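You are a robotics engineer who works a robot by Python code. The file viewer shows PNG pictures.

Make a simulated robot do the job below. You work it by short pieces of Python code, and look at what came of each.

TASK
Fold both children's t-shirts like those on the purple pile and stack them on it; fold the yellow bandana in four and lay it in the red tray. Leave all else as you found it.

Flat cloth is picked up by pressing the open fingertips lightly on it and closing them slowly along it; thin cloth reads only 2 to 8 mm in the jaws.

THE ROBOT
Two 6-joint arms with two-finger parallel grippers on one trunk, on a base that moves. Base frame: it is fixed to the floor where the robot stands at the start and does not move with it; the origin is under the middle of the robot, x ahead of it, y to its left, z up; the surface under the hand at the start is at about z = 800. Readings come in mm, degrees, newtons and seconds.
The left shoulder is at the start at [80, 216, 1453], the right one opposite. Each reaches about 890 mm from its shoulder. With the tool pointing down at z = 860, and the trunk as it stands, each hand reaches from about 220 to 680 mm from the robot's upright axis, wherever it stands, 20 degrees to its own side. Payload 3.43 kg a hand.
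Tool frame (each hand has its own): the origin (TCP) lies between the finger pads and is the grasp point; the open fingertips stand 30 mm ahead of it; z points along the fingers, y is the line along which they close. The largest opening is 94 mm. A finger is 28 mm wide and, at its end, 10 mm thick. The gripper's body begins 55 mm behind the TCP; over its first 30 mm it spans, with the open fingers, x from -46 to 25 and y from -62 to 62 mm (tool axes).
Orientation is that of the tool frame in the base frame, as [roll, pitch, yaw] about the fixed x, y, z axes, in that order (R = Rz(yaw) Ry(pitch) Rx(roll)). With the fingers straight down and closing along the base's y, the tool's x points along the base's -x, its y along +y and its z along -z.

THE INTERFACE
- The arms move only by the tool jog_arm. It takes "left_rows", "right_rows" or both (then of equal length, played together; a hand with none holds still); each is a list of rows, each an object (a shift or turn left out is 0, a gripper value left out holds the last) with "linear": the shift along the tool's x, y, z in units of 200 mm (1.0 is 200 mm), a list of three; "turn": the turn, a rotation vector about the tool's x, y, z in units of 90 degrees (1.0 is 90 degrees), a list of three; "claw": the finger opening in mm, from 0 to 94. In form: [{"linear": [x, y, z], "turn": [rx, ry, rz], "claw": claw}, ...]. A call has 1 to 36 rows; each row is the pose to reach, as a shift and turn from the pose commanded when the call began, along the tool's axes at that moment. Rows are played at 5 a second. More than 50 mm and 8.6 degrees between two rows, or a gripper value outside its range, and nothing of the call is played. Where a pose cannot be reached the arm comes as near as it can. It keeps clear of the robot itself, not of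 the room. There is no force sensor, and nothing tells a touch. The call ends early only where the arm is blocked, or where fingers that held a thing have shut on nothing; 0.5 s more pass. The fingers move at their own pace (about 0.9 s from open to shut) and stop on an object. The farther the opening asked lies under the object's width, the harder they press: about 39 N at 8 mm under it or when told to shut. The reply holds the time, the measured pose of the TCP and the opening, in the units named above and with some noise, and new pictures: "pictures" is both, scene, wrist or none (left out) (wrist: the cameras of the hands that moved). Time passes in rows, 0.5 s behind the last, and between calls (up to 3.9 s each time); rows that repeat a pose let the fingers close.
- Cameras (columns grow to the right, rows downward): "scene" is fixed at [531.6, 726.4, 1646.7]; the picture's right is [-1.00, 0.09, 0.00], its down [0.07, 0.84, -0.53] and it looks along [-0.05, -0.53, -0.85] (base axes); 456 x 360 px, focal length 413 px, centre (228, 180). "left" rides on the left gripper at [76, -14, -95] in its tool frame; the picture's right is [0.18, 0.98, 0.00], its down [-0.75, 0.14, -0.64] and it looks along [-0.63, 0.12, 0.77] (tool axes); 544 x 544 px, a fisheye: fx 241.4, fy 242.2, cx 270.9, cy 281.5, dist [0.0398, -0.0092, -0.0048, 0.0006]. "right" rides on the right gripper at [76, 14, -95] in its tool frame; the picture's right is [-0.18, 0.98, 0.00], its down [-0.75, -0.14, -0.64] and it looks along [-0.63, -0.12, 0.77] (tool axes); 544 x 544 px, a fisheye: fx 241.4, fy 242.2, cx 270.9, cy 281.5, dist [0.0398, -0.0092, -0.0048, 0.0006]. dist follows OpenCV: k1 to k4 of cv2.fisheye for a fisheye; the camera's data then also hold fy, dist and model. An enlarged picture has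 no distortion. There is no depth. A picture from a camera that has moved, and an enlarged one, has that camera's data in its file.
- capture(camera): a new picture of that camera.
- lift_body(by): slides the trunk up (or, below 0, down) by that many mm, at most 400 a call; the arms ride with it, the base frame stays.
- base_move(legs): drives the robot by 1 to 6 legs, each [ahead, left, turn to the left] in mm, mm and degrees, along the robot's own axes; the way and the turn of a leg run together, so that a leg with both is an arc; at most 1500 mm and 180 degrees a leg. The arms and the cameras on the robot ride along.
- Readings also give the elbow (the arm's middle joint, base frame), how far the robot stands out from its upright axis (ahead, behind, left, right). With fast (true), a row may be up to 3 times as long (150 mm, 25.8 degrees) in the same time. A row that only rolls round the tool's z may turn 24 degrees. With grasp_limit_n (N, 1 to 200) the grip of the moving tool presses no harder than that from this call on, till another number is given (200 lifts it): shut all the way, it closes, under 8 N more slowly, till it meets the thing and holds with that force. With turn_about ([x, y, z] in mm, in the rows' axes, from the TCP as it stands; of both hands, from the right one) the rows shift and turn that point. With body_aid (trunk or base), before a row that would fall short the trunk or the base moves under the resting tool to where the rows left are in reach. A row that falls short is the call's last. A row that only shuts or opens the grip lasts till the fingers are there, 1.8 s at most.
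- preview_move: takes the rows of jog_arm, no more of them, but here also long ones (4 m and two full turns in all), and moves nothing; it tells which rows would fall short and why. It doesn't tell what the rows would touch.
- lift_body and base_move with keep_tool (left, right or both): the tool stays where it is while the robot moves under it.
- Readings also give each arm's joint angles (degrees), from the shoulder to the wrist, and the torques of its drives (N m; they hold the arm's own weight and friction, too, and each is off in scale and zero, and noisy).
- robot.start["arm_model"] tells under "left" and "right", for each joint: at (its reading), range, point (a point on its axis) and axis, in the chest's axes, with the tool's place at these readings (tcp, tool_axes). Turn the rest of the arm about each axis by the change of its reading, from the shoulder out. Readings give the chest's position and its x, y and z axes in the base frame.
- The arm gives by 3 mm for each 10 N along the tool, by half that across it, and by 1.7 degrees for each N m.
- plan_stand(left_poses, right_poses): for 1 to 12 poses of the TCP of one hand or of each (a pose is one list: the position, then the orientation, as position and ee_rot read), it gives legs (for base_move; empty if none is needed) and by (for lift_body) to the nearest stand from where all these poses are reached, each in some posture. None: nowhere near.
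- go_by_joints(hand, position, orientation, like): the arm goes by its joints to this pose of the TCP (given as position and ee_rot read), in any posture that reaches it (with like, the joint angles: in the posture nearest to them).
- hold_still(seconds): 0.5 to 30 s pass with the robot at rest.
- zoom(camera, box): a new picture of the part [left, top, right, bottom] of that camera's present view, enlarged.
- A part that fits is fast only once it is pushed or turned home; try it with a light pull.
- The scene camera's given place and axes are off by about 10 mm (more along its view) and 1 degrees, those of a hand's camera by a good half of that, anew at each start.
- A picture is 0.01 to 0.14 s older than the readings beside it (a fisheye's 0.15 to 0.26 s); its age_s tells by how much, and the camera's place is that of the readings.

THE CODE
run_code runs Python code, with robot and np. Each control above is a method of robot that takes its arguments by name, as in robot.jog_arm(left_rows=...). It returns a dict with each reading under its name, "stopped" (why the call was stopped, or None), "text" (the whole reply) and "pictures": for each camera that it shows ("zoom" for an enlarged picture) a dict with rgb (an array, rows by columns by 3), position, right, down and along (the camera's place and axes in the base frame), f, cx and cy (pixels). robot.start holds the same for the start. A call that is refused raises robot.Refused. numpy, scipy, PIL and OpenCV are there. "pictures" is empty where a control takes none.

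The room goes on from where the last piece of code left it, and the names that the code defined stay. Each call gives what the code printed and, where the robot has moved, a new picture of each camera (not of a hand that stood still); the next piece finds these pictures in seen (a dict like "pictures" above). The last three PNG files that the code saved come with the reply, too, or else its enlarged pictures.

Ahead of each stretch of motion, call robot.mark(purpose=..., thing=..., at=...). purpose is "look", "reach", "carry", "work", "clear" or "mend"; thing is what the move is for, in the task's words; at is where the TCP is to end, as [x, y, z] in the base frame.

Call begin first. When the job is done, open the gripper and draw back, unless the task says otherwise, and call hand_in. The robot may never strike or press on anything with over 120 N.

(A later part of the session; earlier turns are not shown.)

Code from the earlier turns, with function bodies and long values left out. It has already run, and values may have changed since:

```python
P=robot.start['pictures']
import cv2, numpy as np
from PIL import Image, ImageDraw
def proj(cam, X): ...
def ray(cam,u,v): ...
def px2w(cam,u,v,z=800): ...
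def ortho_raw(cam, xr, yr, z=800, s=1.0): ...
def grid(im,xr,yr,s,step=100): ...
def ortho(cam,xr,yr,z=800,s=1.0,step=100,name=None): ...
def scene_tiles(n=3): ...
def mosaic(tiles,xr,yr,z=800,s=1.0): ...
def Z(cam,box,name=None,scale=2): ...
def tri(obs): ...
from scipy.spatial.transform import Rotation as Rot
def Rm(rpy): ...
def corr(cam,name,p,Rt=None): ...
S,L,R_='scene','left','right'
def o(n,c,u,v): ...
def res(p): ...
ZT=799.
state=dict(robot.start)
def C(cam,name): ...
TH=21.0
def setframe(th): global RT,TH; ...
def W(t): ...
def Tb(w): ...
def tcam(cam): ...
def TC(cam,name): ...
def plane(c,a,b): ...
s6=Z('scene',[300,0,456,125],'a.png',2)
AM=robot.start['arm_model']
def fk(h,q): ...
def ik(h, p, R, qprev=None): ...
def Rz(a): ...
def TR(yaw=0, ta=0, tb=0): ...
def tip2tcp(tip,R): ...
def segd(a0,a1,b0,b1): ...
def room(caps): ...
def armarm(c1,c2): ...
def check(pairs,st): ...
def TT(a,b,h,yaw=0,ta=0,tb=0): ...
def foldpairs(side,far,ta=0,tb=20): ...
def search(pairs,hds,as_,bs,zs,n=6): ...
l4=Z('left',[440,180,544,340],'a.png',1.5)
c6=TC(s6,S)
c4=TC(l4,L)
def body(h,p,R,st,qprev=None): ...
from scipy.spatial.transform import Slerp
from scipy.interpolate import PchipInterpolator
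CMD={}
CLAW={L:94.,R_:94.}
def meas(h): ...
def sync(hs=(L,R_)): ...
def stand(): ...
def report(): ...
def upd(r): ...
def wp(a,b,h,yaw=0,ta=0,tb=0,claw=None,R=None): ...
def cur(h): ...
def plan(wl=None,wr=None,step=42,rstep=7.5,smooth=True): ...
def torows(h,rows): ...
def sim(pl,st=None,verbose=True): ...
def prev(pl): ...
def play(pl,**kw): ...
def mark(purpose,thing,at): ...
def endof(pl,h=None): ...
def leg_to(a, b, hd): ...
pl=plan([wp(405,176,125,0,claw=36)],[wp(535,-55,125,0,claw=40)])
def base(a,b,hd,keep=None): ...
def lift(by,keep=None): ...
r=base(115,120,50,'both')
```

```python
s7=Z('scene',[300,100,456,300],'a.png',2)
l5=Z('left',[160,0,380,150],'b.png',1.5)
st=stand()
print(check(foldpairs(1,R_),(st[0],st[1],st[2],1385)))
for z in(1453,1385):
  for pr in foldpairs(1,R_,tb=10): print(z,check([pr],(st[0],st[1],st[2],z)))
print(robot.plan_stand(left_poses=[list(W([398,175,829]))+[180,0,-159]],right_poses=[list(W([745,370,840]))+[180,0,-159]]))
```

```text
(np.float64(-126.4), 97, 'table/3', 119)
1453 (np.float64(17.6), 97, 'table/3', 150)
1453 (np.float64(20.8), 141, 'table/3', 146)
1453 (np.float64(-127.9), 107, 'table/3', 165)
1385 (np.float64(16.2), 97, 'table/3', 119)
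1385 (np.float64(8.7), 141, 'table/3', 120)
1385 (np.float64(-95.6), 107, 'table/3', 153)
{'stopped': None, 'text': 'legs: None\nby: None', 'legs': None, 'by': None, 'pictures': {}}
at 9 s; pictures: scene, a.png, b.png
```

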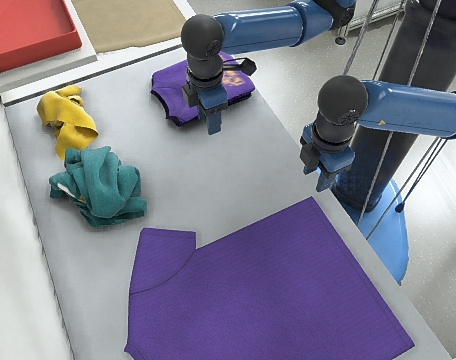

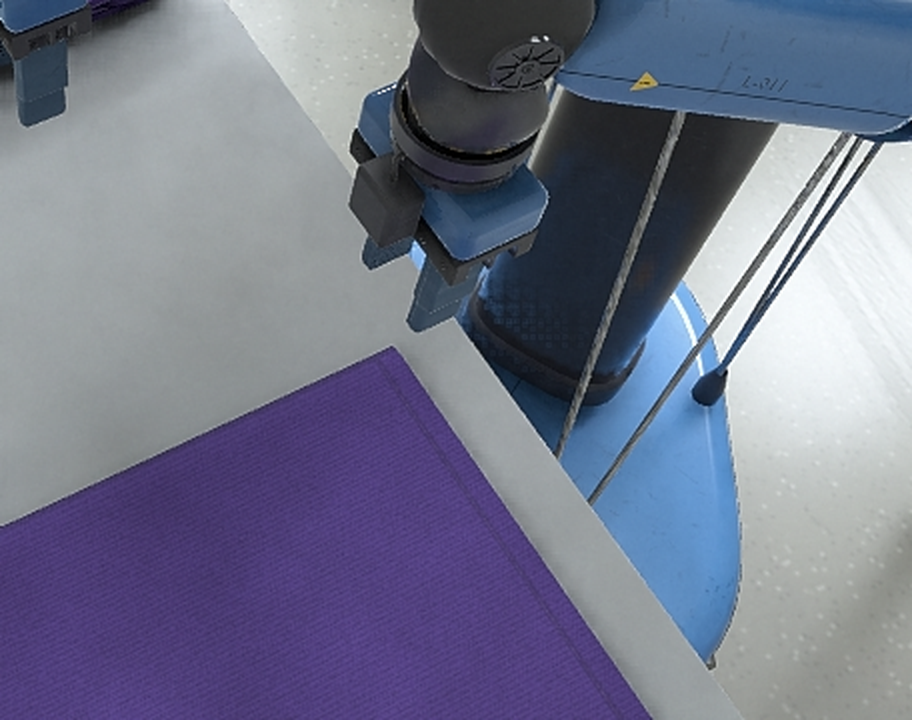

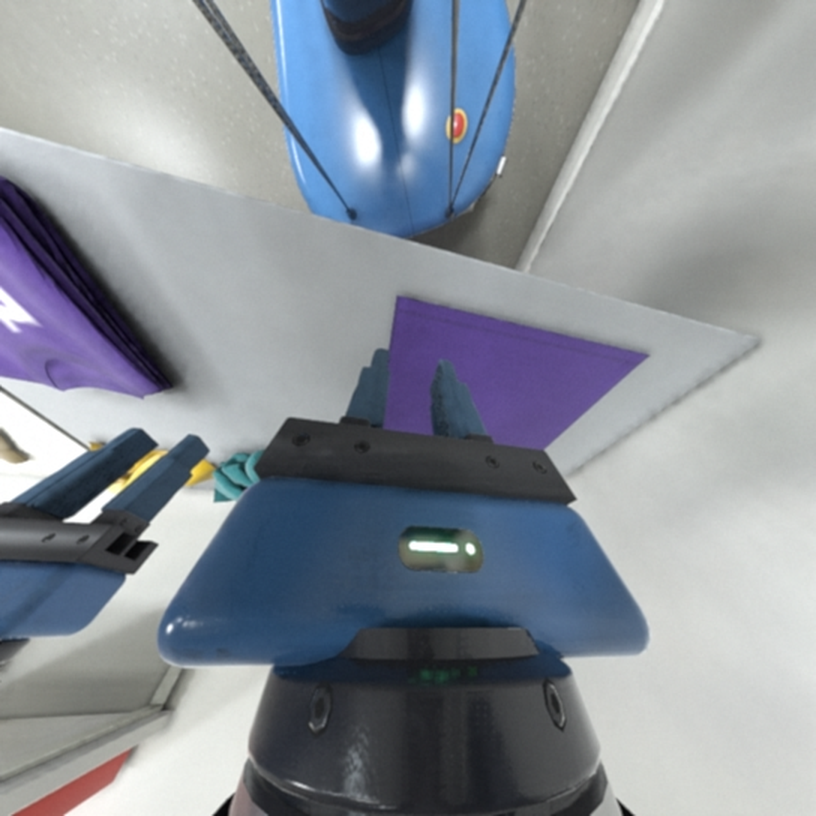

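```python
def rel2tab(x,y,st=None):
    st=st or stand(); v=Rz(st[2])@np.array([x,y,0]); return st[0]+v[0],st[1]+v[1]
def pv(h,a,b,hh,R):
    r=robot.preview_move(**{h+'_rows':torows(h,[(tip2tcp([a,b,ZT+hh],R),R,40)])}); return r['text']
st=stand()
for x,y in((325,-43),(315,-70),(310,-107),(224,-181),(260,-100),(380,-150),(400,-200),(250,0),(200,100)):
    a,b=rel2tab(x,y); R=TR(-50+st[2]); 
    print((x,y),body(L,tip2tcp([a,b,ZT+70],R),R,st)[0].round().tolist(),pv(L,a,b,70,R)[:400].replace('\n',' | '))
```

```text
(325, -43) [-47.0, -0.0, 0.0, 99.0, 0.0, -99.0, -3.0] every row is in reach
(315, -70) [-51.0, 2.0, 0.0, 97.0, 0.0, -99.0, 1.0] every row is in reach
(310, -107) [-54.0, 6.0, 0.0, 92.0, 0.0, -98.0, 4.0] every row is in reach
(224, -181) [-70.0, 10.0, 0.0, 86.0, 0.0, -97.0, 20.0] left hand would fall short: row 1 (row 1: the arm would meet the robot's body; short by 108.0 mm and 13.0 degrees; no clear posture reaches the last pose from here; it does with the base -71.0 mm ahead and -71.0 to the left; it does with the tool turned by [-30.0, 1.0, 0.0] degrees about the base axes; with body_aid the robot looks for a place from which the rows are in reach)
(260, -100) [-60.0, 1.0, 0.0, 98.0, 0.0, -99.0, 10.0] every row is in reach
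(380, -150) [-51.0, 19.0, 0.0, 74.0, 0.0, -93.0, 1.0] every row is in reach
(400, -200) [-52.0, 29.0, 0.0, 58.0, 0.0, -87.0, 2.0] every row is in reach
(250, 0) [-52.0, -13.0, 0.0, 112.0, 0.0, -99.0, 2.0] every row is in reach
(200, 100) [-44.0, -31.0, 0.0, 124.0, 0.0, -93.0, -6.0] every row is in reach
at 9 s; pictures: scene
```

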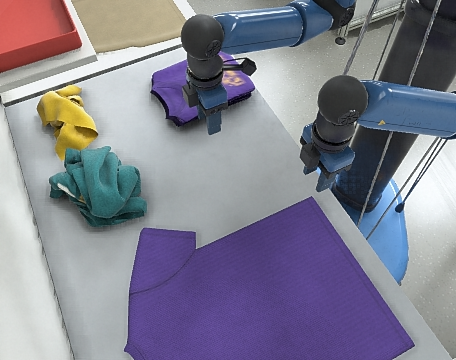

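```python
def shiftplan(pl,st):
    s=stand(); Rr=Rz(s[2]-st[2]); o1=np.array([st[0],st[1],st[3]]); o0=np.array([s[0],s[1],s[3]])
    return {h:[(Rr@(p_-o1)+o0,Rr@R,c) for p_,R,c in rows] for h,rows in pl.items()}
def pvpairs(pairs,st):
    pl={L:[(a[0],a[1],40) for a,b in pairs],R_:[(b[0],b[1],40) for a,b in pairs]}
    sp=shiftplan(pl,st); return robot.preview_move(**{h+'_rows':torows(h,sp[h]) for h in sp})['text']
for h in(L,R_): AM[h]['range'][0]=[-60,107]
def fp(side,ta0=0,ta1=12):
    s=side; fl=336-s*96
    near=[TT(398,fl-s*62,0),TT(398,fl,45),TT(398,fl+s*50,10)]
    fr=[TT(745,fl-s*148,0,0,ta0),TT(745,fl,105,0,ta1+5),TT(745,fl+s*130,10,0,ta1)]
    return list(zip(near,fr))
search(fp(1),range(20,51,5),(100,120,135),range(40,241,20),(1360,1385,1410),8)
print(); search(fp(-1,0,0),range(30,61,5),(100,120,135),range(160,301,20),(1360,1385,1410),8)
```

```text
((np.float64(7.0), 97, 'table/3', 102), (135, 60, 35, 1385))
((np.float64(7.0), 97, 'table/3', 107), (135, 40, 40, 1385))
((np.float64(4.9), 97, 'table/3', 86), (120, 100, 30, 1385))
((np.float64(4.8), 97, 'table/3', 93), (100, 40, 45, 1360))
((np.float64(4.8), 97, 'table/3', 93), (100, 40, 45, 1385))
((np.float64(4.7), 97, 'table/3', 91), (120, 80, 35, 1385))
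((np.float64(4.5), 97, 'table/3', 95), (120, 60, 40, 1385))
((np.float64(4.4), 97, 'table/3', 89), (100, 60, 40, 1360))

((np.float64(4.0), 9, 'left wall/4', 108), (135, 220, 50, 1360))
((np.float64(3.6), 9, 'left wall/4', 109), (135, 200, 55, 1360))
((np.float64(3.5), 9, 'left wall/4', 105), (135, 240, 45, 1360))
((np.float64(3.4), 9, 'left wall/4', 107), (120, 180, 60, 1360))
((np.float64(3.3), 9, 'left wall/4', 110), (135, 180, 60, 1360))
((np.float64(2.2), 9, 'left wall/4', 88), (120, 280, 40, 1360))
((np.float64(1.9), 9, 'left wall/4', 92), (120, 260, 45, 1360))
((np.float64(1.6), 9, 'left wall/4', 93), (120, 240, 50, 1360))
at 9 s; pictures: none, as the robot has not moved
```

```python
for st in((120,70,38,1370),(120,60,42,1370),(120,100,35,1370)): print(st,check(fp(1),st),pvpairs(fp(1),st)[:300])
for st in((125,240,48,1370),(125,260,45,1370)): print(st,check(fp(-1,0,0),st),pvpairs(fp(-1,0,0),st)[:300])
xr=(300,700); yr=(50,680)
ortho(TC(seen['left'] if 'left' in seen else l5,L),xr,yr,ZT,2.0,50,name='a.png')
```

```text
(120, 70, 38, 1370) (np.float64(4.3), 97, 'table/3', 93) every row is in reach
(120, 60, 42, 1370) (np.float64(3.3), 97, 'table/3', 93) every row is in reach
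(120, 100, 35, 1370) (np.float64(1.8), 97, 'table/3', 81) left hand would fall short: row 1 (row 1: the arm would meet the robot's body; short by 11.0 mm and 1.0 degrees; another posture of the arm reaches the last pose; with body_aid the robot looks for a place from which the rows are in reach)
(125, 240, 48, 1370) (np.float64(2.5), 9, 'left wall/4', 100) every row is in reach
(125, 260, 45, 1370) (np.float64(1.8), 9, 'left wall/4', 93) left hand would fall short: row 3 (row 3: the arm would meet the robot's body; short by 11.0 mm and 0.0 degrees; no clear posture reaches the last pose from here; it does with the base -71.0 mm ahead and 71.0 to the left; it does with the tool turned by [-15.0, -1.0, 0.0] degrees about the base axes
at 9 s; pictures: scene, a.png
```

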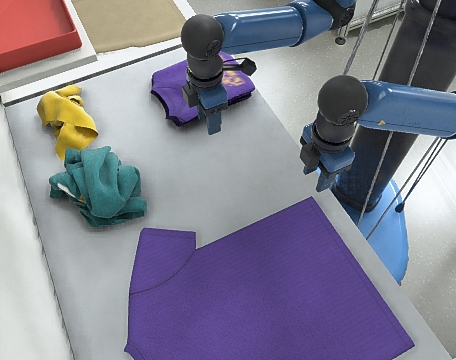

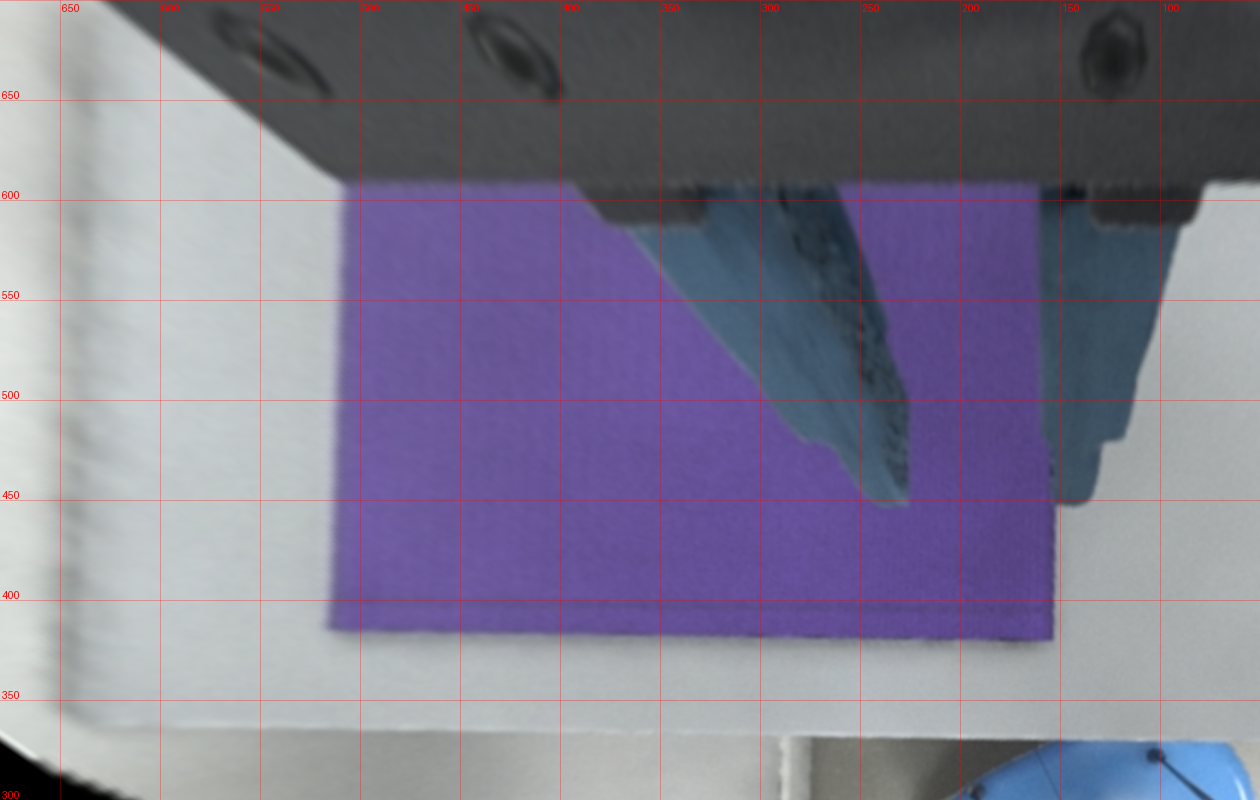

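```python
mark('reach','purple t-shirt',[399,179,830])
r=base(122,60,39); print(r['text'][-60:]); r=lift(-72); report()
tl=cur(L)[0]; tr=cur(R_)[0]
pl=plan([wp(400,182,32),wp(399,179,12),wp(399,179,0)],[wp(720,85,40),wp(745,92,12),wp(745,92,0)],step=[42,20,6])
w=sim(pl); play(pl); report()
```

```text
0.0014], [-0.8671, 0.4981, -0.0005], [-0.0011, -0.001, 1.0]]
t 12.0 stand [ 122.3   60.    39.1 1380.9] stopped None
  left tip [402.  232.4 852.5] err [0. 0. 0.] ang 0.0 open 35.7 q [-46.0, 1.0, 0.0, 108.0, -0.0, -109.0, 19.0] tq [-1.87, 11.79, -1.01, 4.94, 0.03, 0.21, -0.18]
  right tip [577.4  33.9 852. ] err [0. 0. 0.] ang 0.0 open 39.9 q [20.0, -12.0, 0.0, 121.0, 0.0, -109.0, 7.0] tq [-0.55, 4.63, -0.15, 8.36, 0.13, 0.0, 0.18]
9 rows {'reach': (5.2, 'left', 6, 'j1'), 'room': (97, 'left', 8, 'table/3'), 'arms': (104, 6), 'dq': (6.1, 'right', 1)}
t 14.0 stand [ 120.    59.5   39.1 1381.2] stopped None
  left tip [398.6 178.2 802.1] err [-0.4 -0.9  3.1] ang 0.3 open 35.7 q [-55.0, 2.0, 0.0, 98.0, -0.0, -100.0, 16.0] tq [-2.27, 10.02, -1.03, 3.51, 0.28, 0.19, -0.14]
  right tip [744.7  91.9 802.5] err [-0.3 -0.1  3.5] ang 0.1 open 39.9 q [20.0, 15.0, 0.0, 80.0, -0.0, -96.0, 19.0] tq [-1.74, 10.2, -0.18, 5.07, 0.4, -0.17, 0.18]
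at 14 s; pictures: scene, right, left
```

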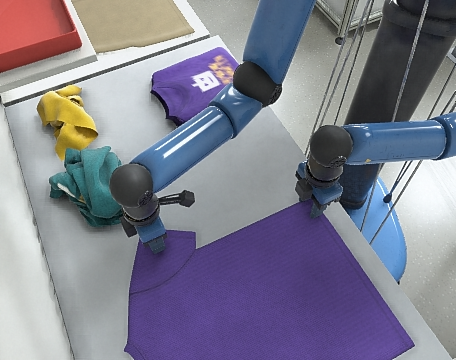

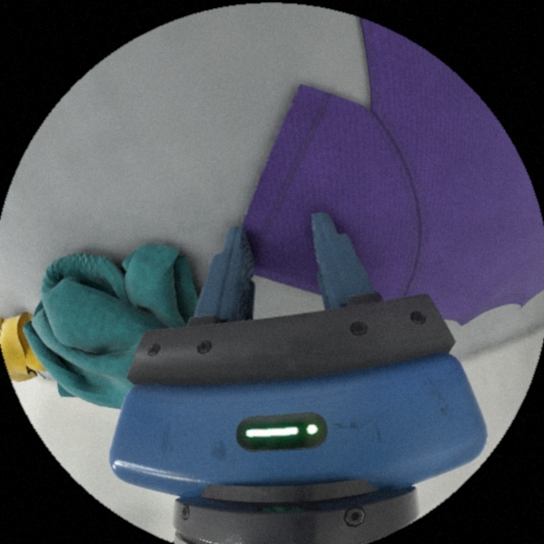

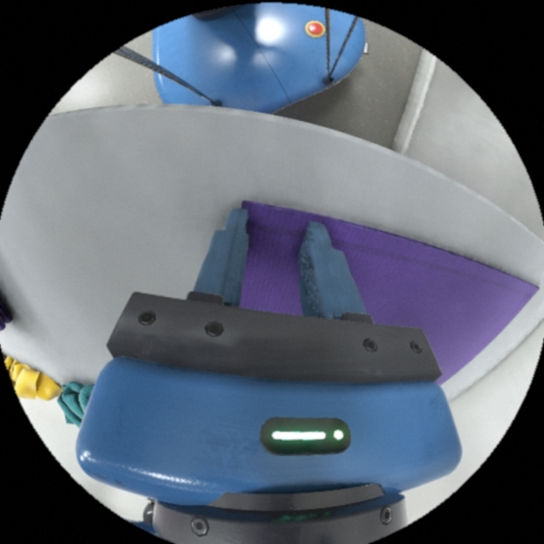

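```python
def pinchrows(h,shift=None,dw=5,end=0):
    tip,R,w=cur(h); n=int(np.ceil((w-13)/dw)); ws=list(np.linspace(w,13,n+1)[1:])+[end]
    sh=np.zeros(3) if shift is None else np.asarray(shift,float)
    return [(tip2tcp(tip+sh*(w-max(x,4))/2,R),R,float(x)) for x in ws]
def pinch(shifts,dw=5,hold=1):
    pl={h:pinchrows(h,s,dw) for h,s in shifts.items()}
    n=max(len(v) for v in pl.values())
    for h in pl:
        tip,R,w=cur(h); pl[h]=[(CMD[h][0],R,w)]*(n-len(pl[h]))+pl[h]; pl[h]+=[pl[h][-1]]*hold
    return play(pl)
mark('work','purple t-shirt',[399,195,829])
pinch({L:[0,1,0],R_:[0,1,0]},dw=4); report()
pl=plan([wp(399,203,20)],[wp(745,128,45,0,4)],step=15)
play(pl); report()
```

```text
t 16.1 stand [ 120.5   58.8   39.1 1380.9] stopped None
  left tip [398.9 193.1 802.1] err [-0.2 -1.9  3.1] ang 0.2 open 5.0 q [-52.0, 1.0, 0.0, 99.0, 0.0, -100.0, 13.0] tq [-1.08, 6.95, -1.32, 3.18, -0.31, -0.12, -0.13]
  right tip [745.1 109.2 802.6] err [ 0.  -0.7  3.6] ang 0.3 open 4.8 q [18.0, 16.0, 0.0, 79.0, -0.0, -95.0, 22.0] tq [-2.1, 9.9, 0.37, 6.18, 0.54, 0.09, 0.22]
t 17.3 stand [ 122.2   60.2   39.1 1380.8] stopped None
  left tip [398.7 203.  818.5] err [-0.3 -0.  -0.5] ang 0.0 open 5.0 q [-51.0, 1.0, 0.0, 102.0, 0.0, -103.0, 12.0] tq [-1.45, 12.63, -1.06, 5.14, 0.0, 0.1, -0.13]
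  right tip [744.4 128.  843.6] err [-0.6 -0.  -0.4] ang 0.2 open 4.8 q [15.0, 15.0, 0.0, 88.0, -2.0, -100.0, 24.0] tq [-0.55, 13.71, 0.07, 8.83, 0.08, -0.06, 0.13]
at 18 s; pictures: scene, right, left
```

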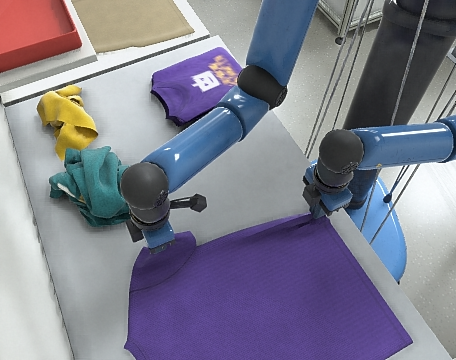

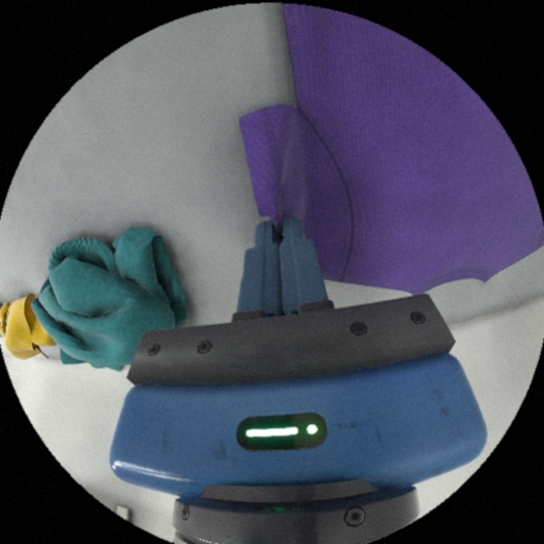

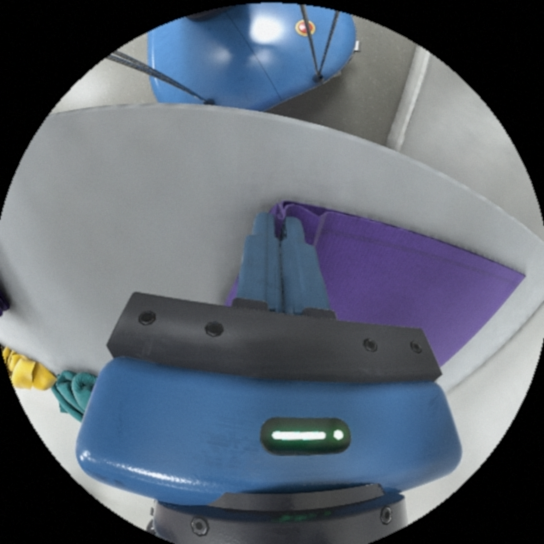

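```python
def top(xr=(300,1000),yr=(-450,680),s=1.2,z=802,name='a.png',n=3):
    global TL
    TL=scene_tiles(n); grid(mosaic([TC(t,S) for t in TL],xr,yr,z,s),xr,yr,s,50).save(name)
top((330,930),(0,650),1.8)
Z('left',[230,170,370,290],'b.png',1.5);Z('scene',[255,180,375,275],'c.png',2);
```

```text
at 18 s; pictures: a.png, b.png, c.png
```

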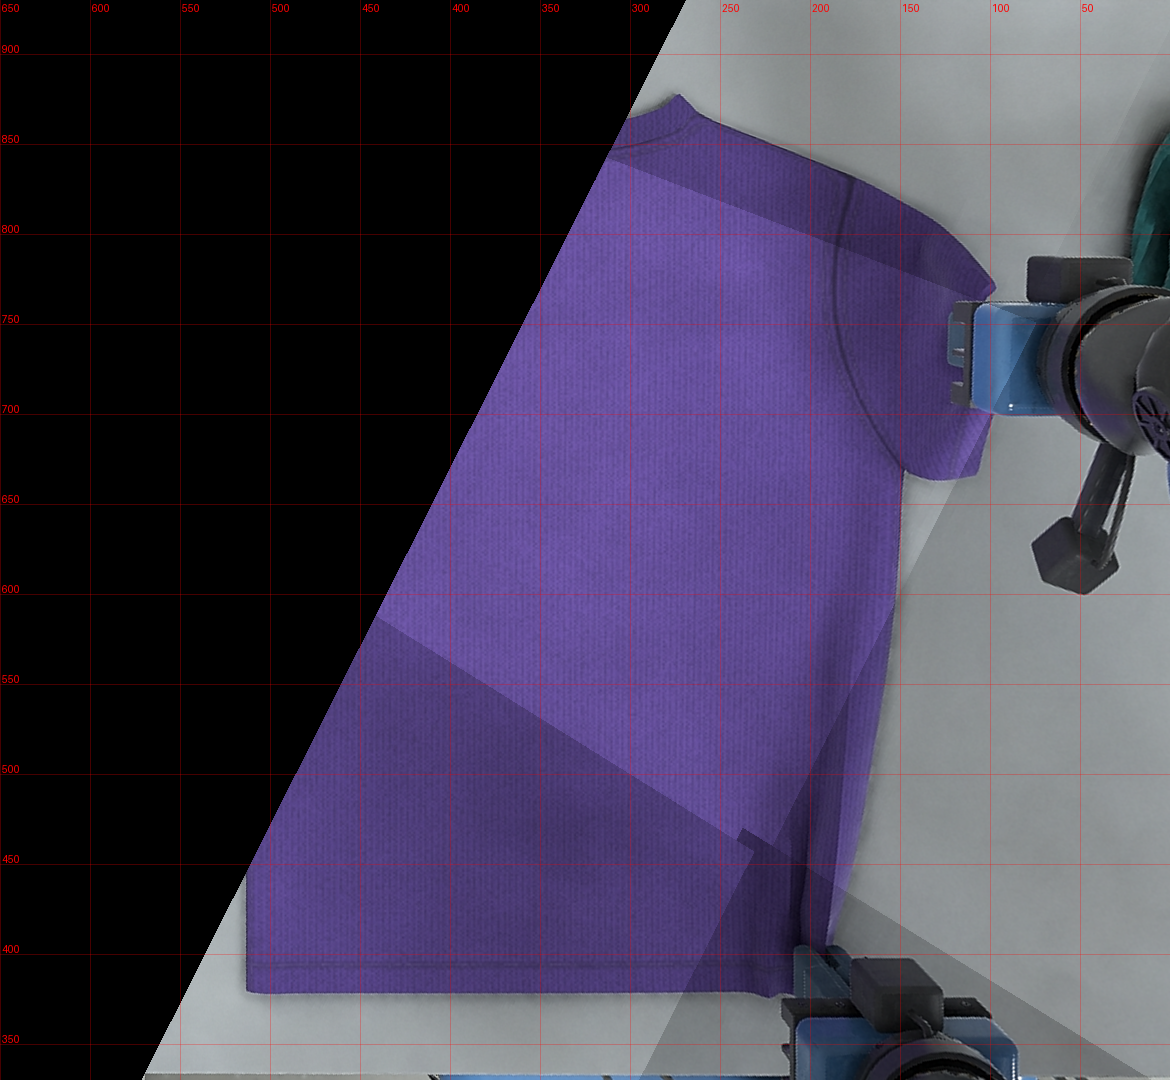

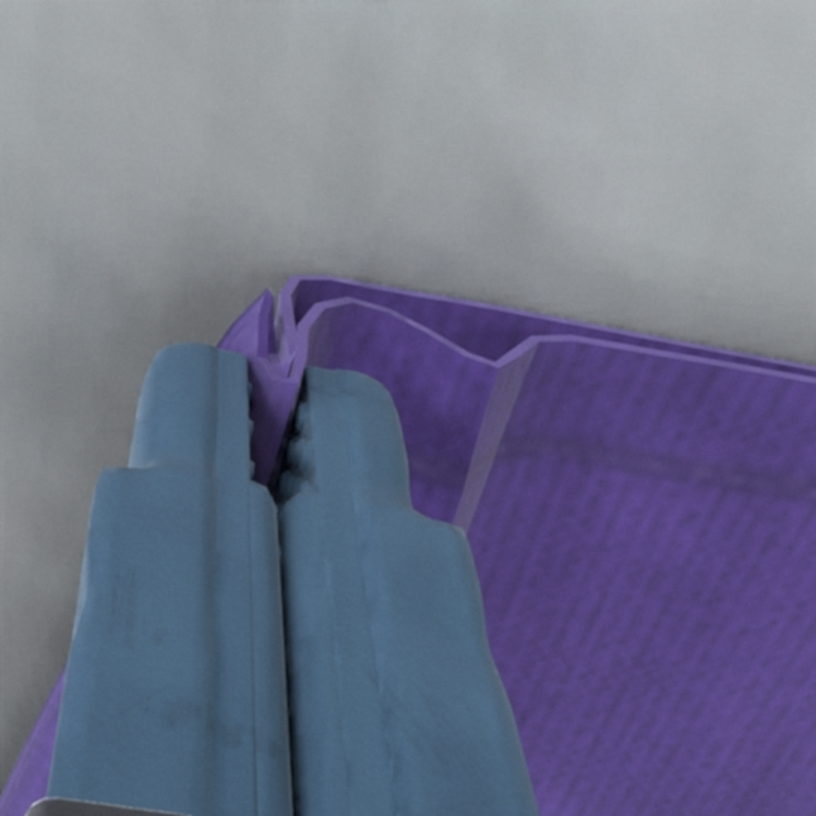

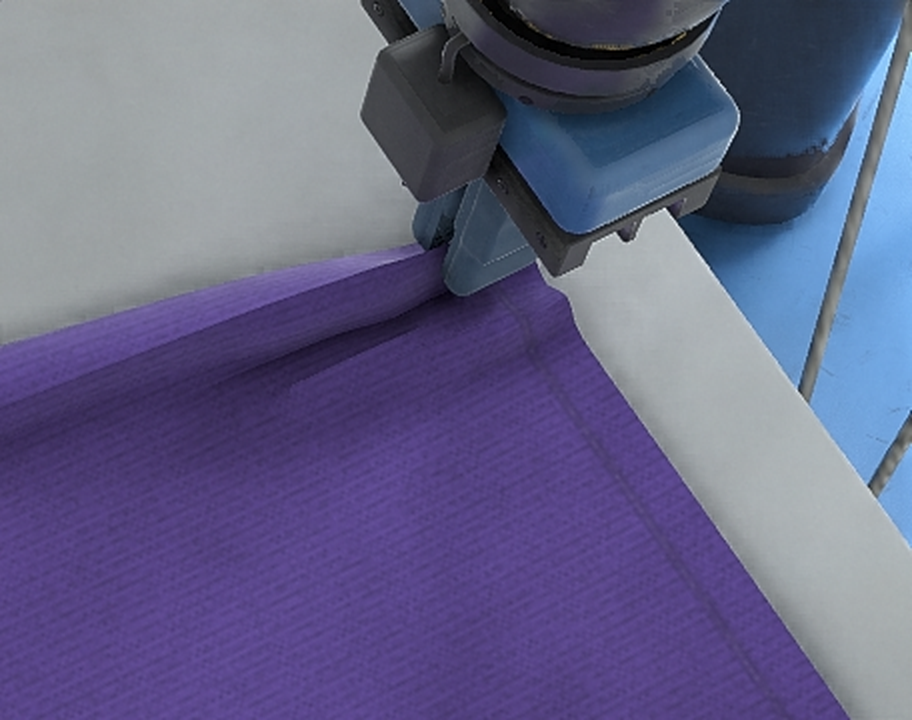

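```python
pl=plan([wp(399,216,34),wp(399,238,43),wp(399,262,34),wp(399,277,14)],
        [wp(745,170,90,0,9),wp(745,236,112,0,15),wp(745,310,82,0,15),wp(745,358,16,0,12)],step=22)
sim(pl); prev(pl)
mark('work','purple t-shirt',endof(pl,R_)); play(pl); report()
top((330,930),(0,650),1.8)
```

```text
15 rows {'reach': (7.8, 'left', 6, 'j6'), 'room': (110, 'right', 14, 'table/3'), 'arms': (87, 11), 'dq': (9.0, 'right', 14)}
every row is in reach
t 21.6 stand [ 121.9   59.6   39.1 1380.9] stopped None
  left tip [398.5 276.7 812.2] err [-0.5 -0.3 -0.8] ang 0.0 open 5.0 q [-39.0, -1.0, 0.0, 103.0, 0.0, -102.0, 0.0] tq [-1.12, 11.63, -1.09, 5.21, 0.02, 0.06, -0.15]
  right tip [744.2 358.  814.6] err [-0.9 -0.2 -0.4] ang 0.3 open 3.1 q [-9.0, 37.0, 0.0, 48.0, -9.0, -76.0, 49.0] tq [-0.41, 19.44, -0.22, 8.82, 0.07, 0.27, 0.21]
at 22 s; pictures: scene, right, left, a.png
```

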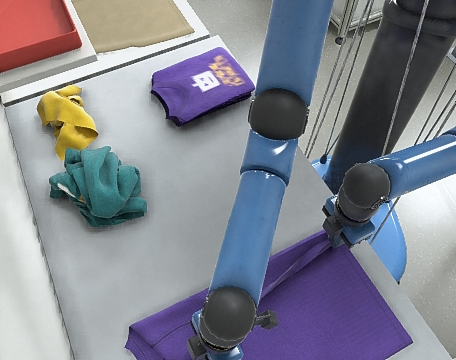

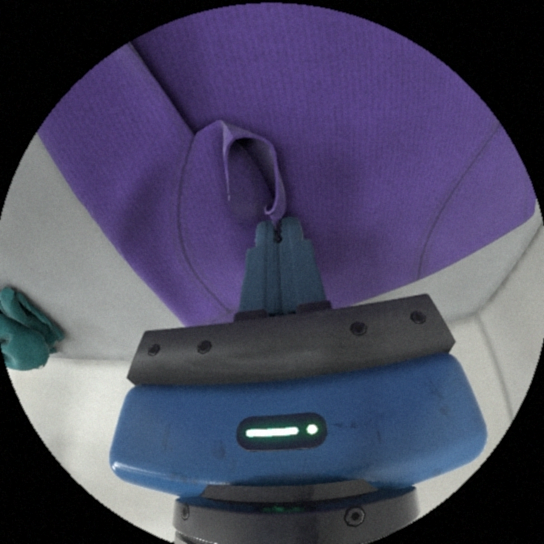

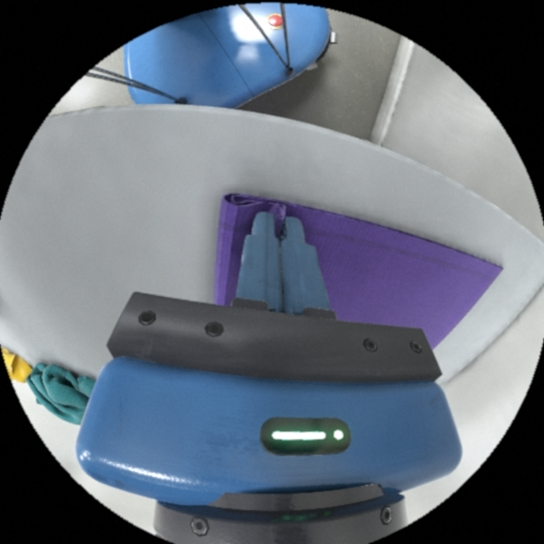

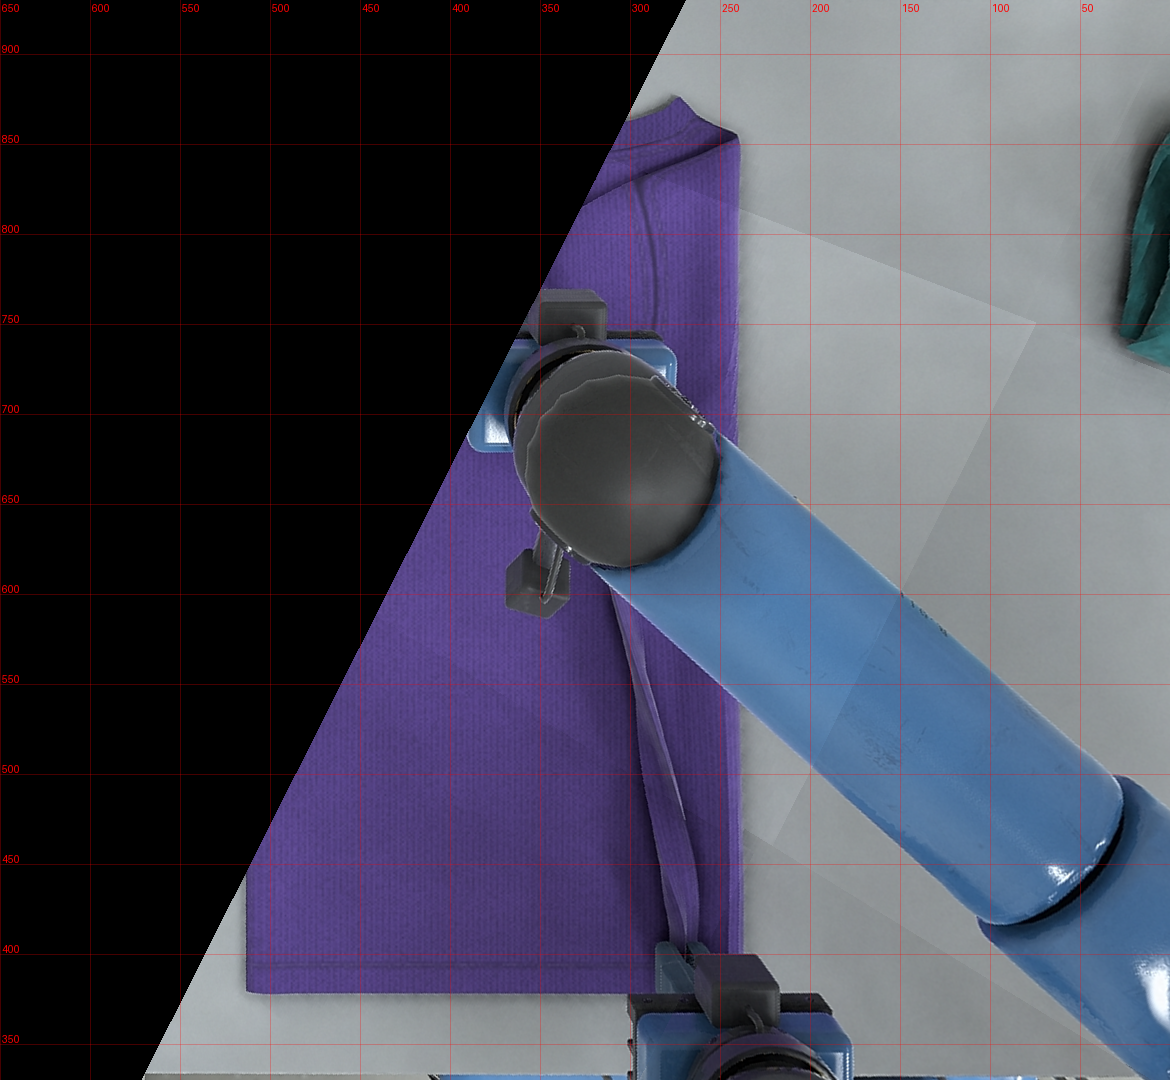

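```python
pl=plan([wp(399,281,13,claw=20),wp(399,292,13,claw=34),wp(399,326,14,claw=36),wp(410,322,50),wp(428,280,58)],
        [wp(745,362,15,0,12,claw=20),wp(745,373,15,0,12,claw=36),wp(745,406,16,0,14,claw=40),wp(752,385,55,0,14),wp(770,280,60,0,6)],step=[3,6,14,30,45])
sim(pl); prev(pl)
mark('clear','purple t-shirt',endof(pl,R_)); play(pl); report()
top((330,930),(0,650),1.8)
```

```text
12 rows {'reach': (-2.0, 'right', 6, 'D'), 'room': (108, 'right', 4, 'table/3'), 'arms': (93, 0), 'dq': (14.7, 'right', 7)}
every row is in reach
t 24.6 stand [ 122.    61.    39.1 1380.9] stopped None
  left tip [427.9 280.8 856.1] err [-0.1  0.8 -0.9] ang 0.1 open 37.0 q [-39.0, 5.0, 0.0, 104.0, 0.0, -109.0, -0.0] tq [-0.97, 13.18, -0.97, 5.36, 0.15, 0.19, -0.16]
  right tip [769.1 280.6 858.3] err [-1.   0.7 -0.7] ang 0.3 open 38.9 q [1.0, 32.0, 0.0, 65.0, -4.0, -92.0, 38.0] tq [-0.85, 18.92, 0.32, 8.85, 0.09, -0.05, 0.21]
at 25 s; pictures: scene, right, left, a.png
```

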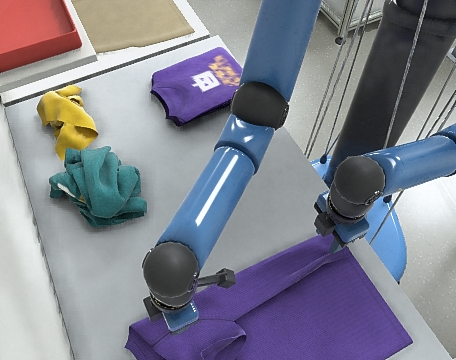

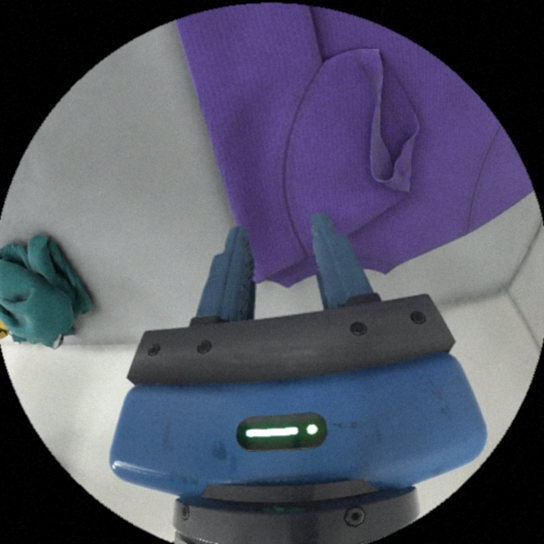

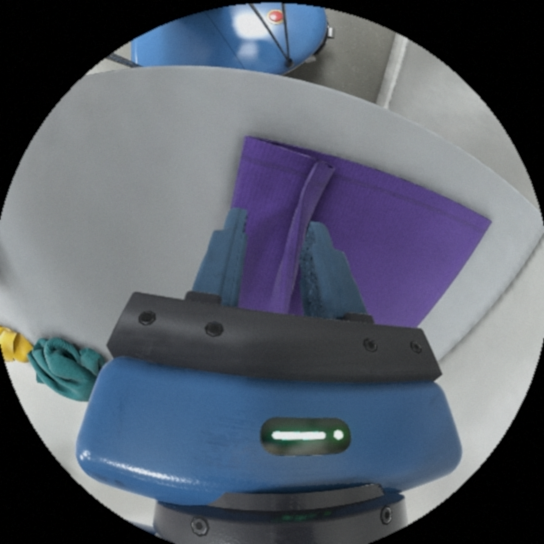

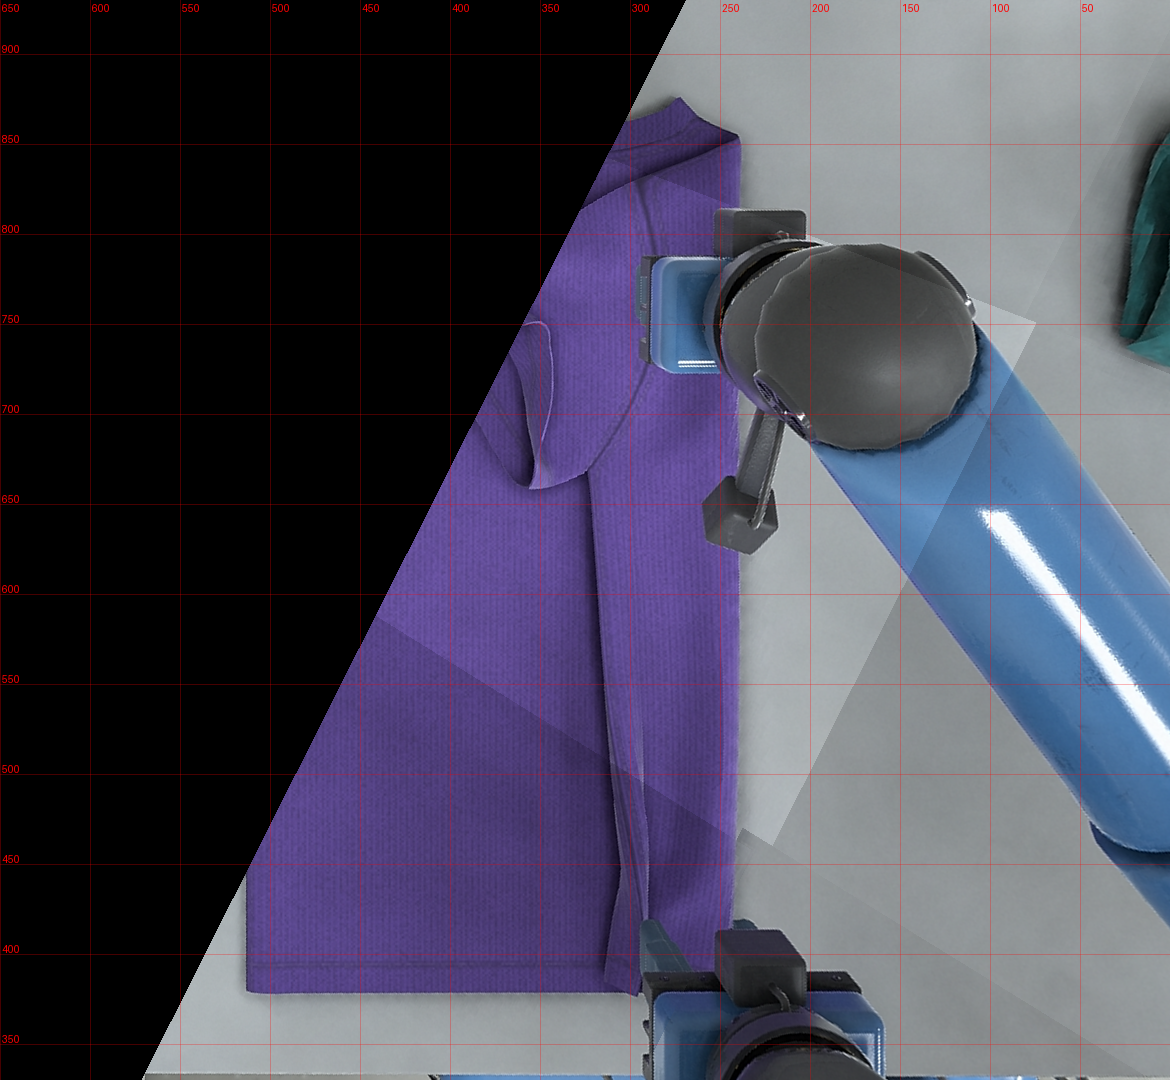

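```python
def ride(st):
    s=stand(); Rr=Rz(st[2]-s[2]); return {h:(Rr@(cur(h)[0]-np.array([s[0],s[1],0]))+np.array([st[0],st[1],0])).round() for h in(L,R_)}
print(ride((125,238,47)))
ortho(TC(seen['right'],R_),(550,1000),(200,720),802,2.0,50,name='a.png')
```

```text
{'left': array([398., 497., 857.]), 'right': array([737., 544., 859.])}
at 25 s; pictures: a.png
```

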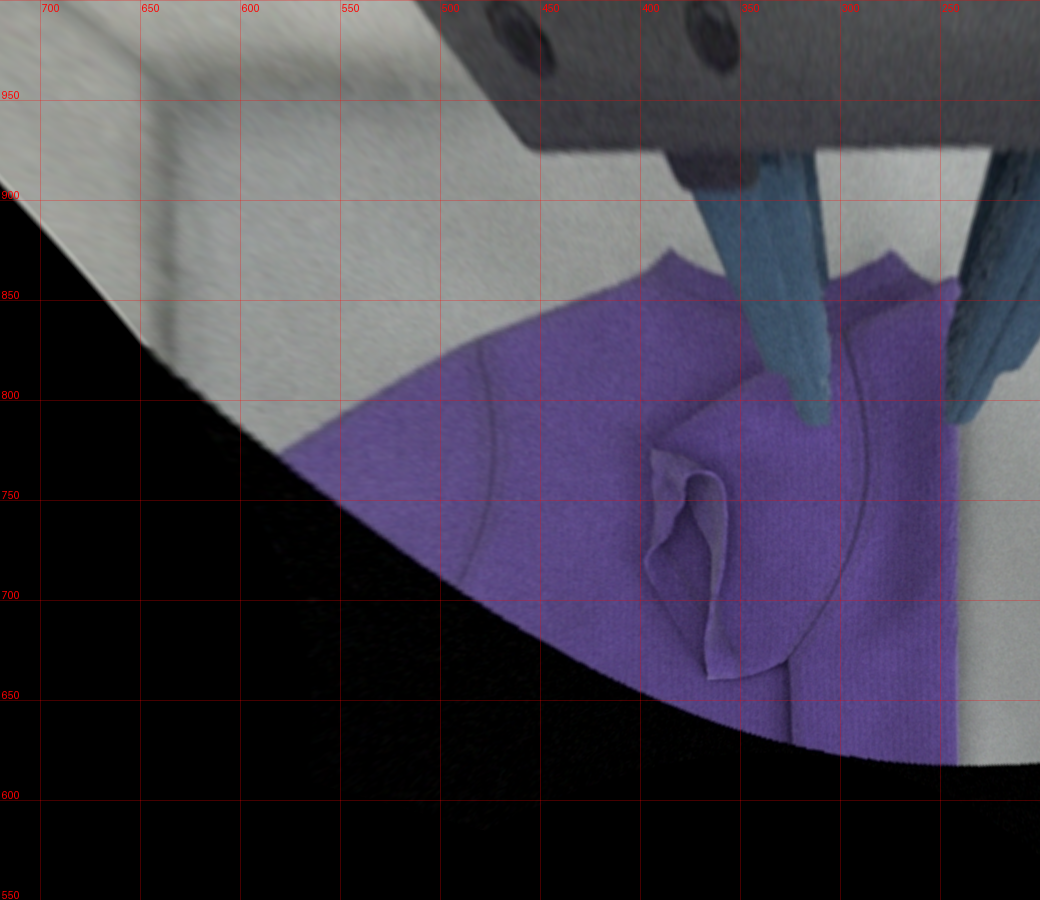

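```python
mark('reach','purple t-shirt',[737,544,889])
r=base(125,238,47); print(r['text'][-40:]); report()
a=ortho(TC(robot.capture(camera='right')['pictures']['right'],R_),(580,900),(350,700),802,2.0,50)
b=ortho(TC(robot.capture(camera='left')['pictures']['left'],L),(280,600),(250,600),802,2.0,50)
im=Image.new('RGB',(a.width+b.width,a.height)); im.paste(a,(0,0)); im.paste(b,(a.width,0)); im.save('a.png')
```

```text
.3699, -0.0012], [-0.0006, 0.0017, 1.0]]
t 26.9 stand [ 123.2  237.3   47.3 1380.8] stopped None
  left tip [394.1 497.4 855.6] err [0. 0. 0.] ang 0.0 open 37.0 q [-39.0, 5.0, 0.0, 104.0, 0.0, -109.0, -0.0] tq [-1.34, 13.98, -1.13, 5.36, 0.09, 0.01, -0.16]
  right tip [732.2 546.9 857.9] err [0. 0. 0.] ang 0.0 open 38.9 q [0.0, 32.0, 0.0, 65.0, -4.0, -92.0, 38.0] tq [-0.42, 18.18, 0.04, 8.66, 0.08, 0.01, 0.2]
at 27 s; pictures: scene, right, left, a.png
```

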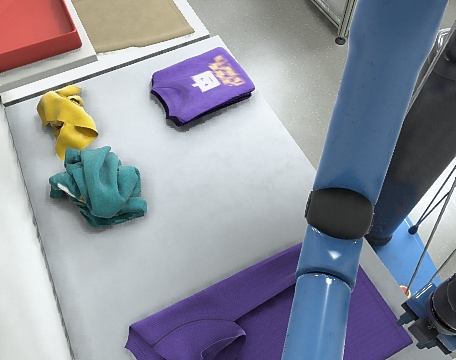

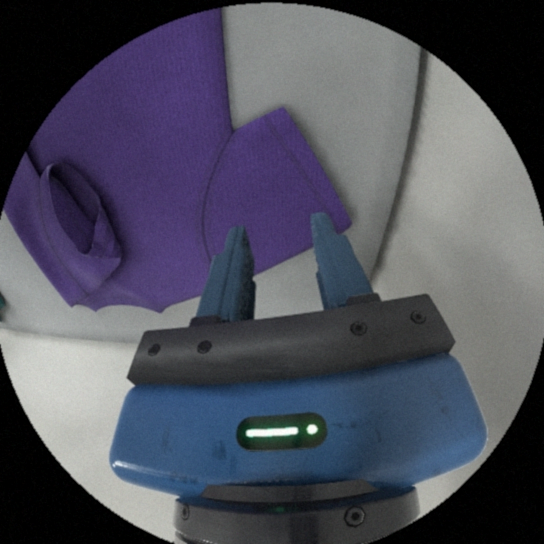

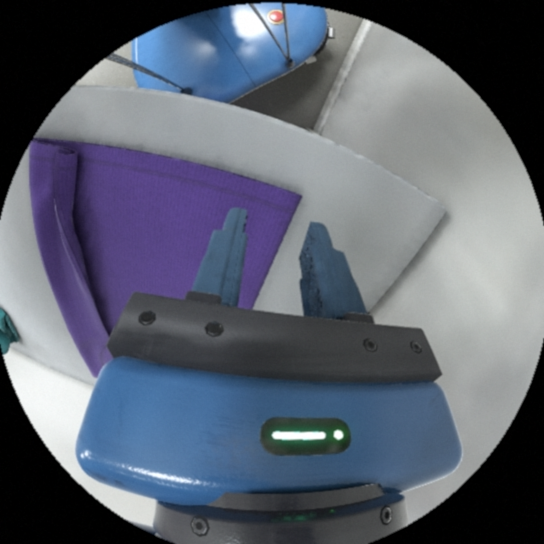

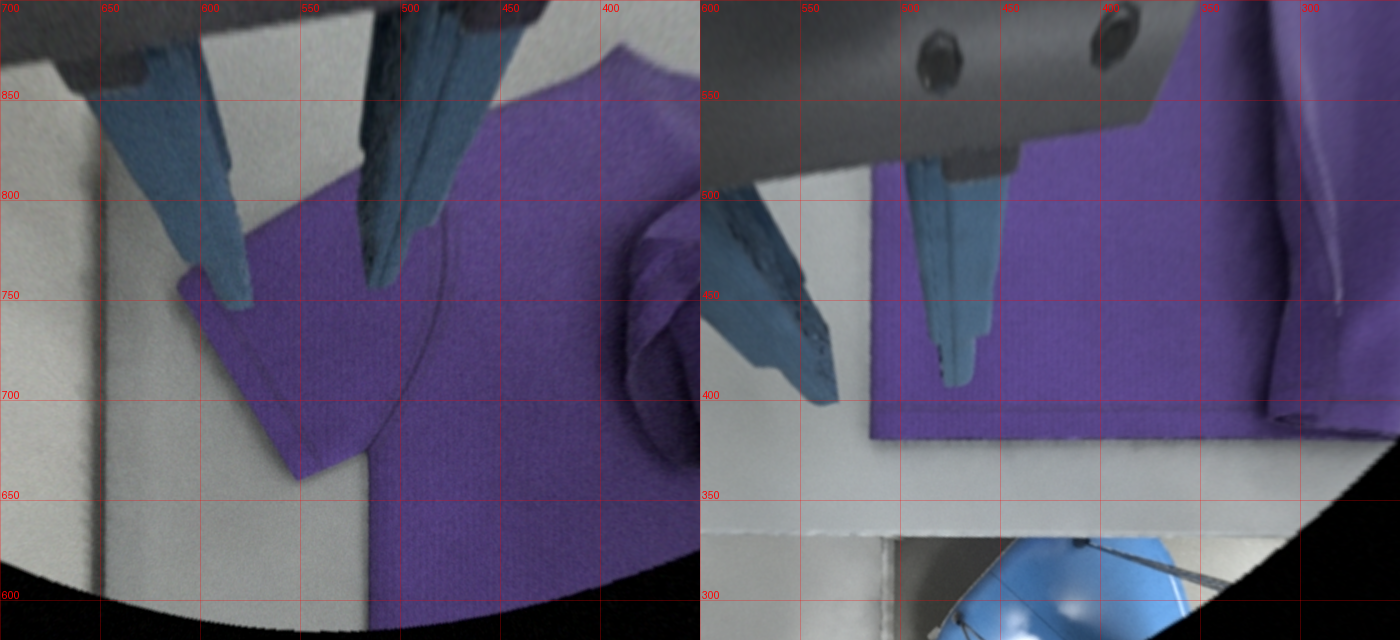

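```python
def pinchrows(h,shift=None,dw=5,end=0):
    tip,R,w=cur(h); n=int(np.ceil((w-13)/dw)); ws=list(np.linspace(w,13,n+1)[1:])+[end,end]
    sh=np.zeros(3) if shift is None else np.asarray(shift,float); lag=[w]+ws[:-1]
    return [(tip2tcp(tip+sh*(w-max(y,4))/2,R),R,float(x)) for x,y in zip(ws,lag)]
pl=plan([wp(399,490.5,12,claw=34),wp(399,490.5,0)],[wp(746,574,13,0,2,claw=36),wp(747,575,0,0,2)],step=[25,6])
sim(pl); prev(pl)
mark('reach','purple t-shirt',endof(pl,R_)); play(pl); report()
mark('work','purple t-shirt',[747,559,829])
pinch({L:[0,-1,0],R_:[0,-1,0]},dw=4); report()
```

```text
6 rows {'reach': (-1.2, 'right', 5, 'D'), 'room': (14, 'right', 3, 'left wall/4'), 'arms': (108, 0), 'dq': (11.4, 'right', 1)}
every row is in reach
t 28.3 stand [ 121.8  233.7   47.3 1381.1] stopped None
  left tip [399.5 488.3 802.2] err [ 0.5 -2.3  3.2] ang 0.2 open 33.6 q [-40.0, 4.0, 0.0, 95.0, -0.0, -99.0, -7.0] tq [-1.49, 10.39, -1.12, 3.27, 0.26, 0.3, -0.17]
  right tip [746.9 573.5 802.9] err [-0.2 -1.7  3.9] ang 0.4 open 35.9 q [1.0, 48.0, 0.0, 25.0, -1.0, -71.0, 47.0] tq [-1.44, 17.92, 0.02, 6.52, 0.3, 0.03, 0.2]
t 31.4 stand [ 122.2  234.3   47.3 1380.9] stopped None
  left tip [399.5 474.6 802.2] err [ 0.5 -1.   3.2] ang 0.3 open 5.2 q [-42.0, 4.0, 0.0, 95.0, -0.0, -99.0, -5.0] tq [-2.38, 10.92, -1.27, 3.33, 0.34, -0.03, -0.08]
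  right tip [747.4 559.2 802.9] err [0.5 0.  3.9] ang 0.5 open 4.8 q [2.0, 43.0, 0.0, 35.0, -1.0, -76.0, 46.0] tq [0.31, 17.07, 0.12, 6.12, 0.0, -0.28, 0.11]
at 32 s; pictures: scene, right, left
```

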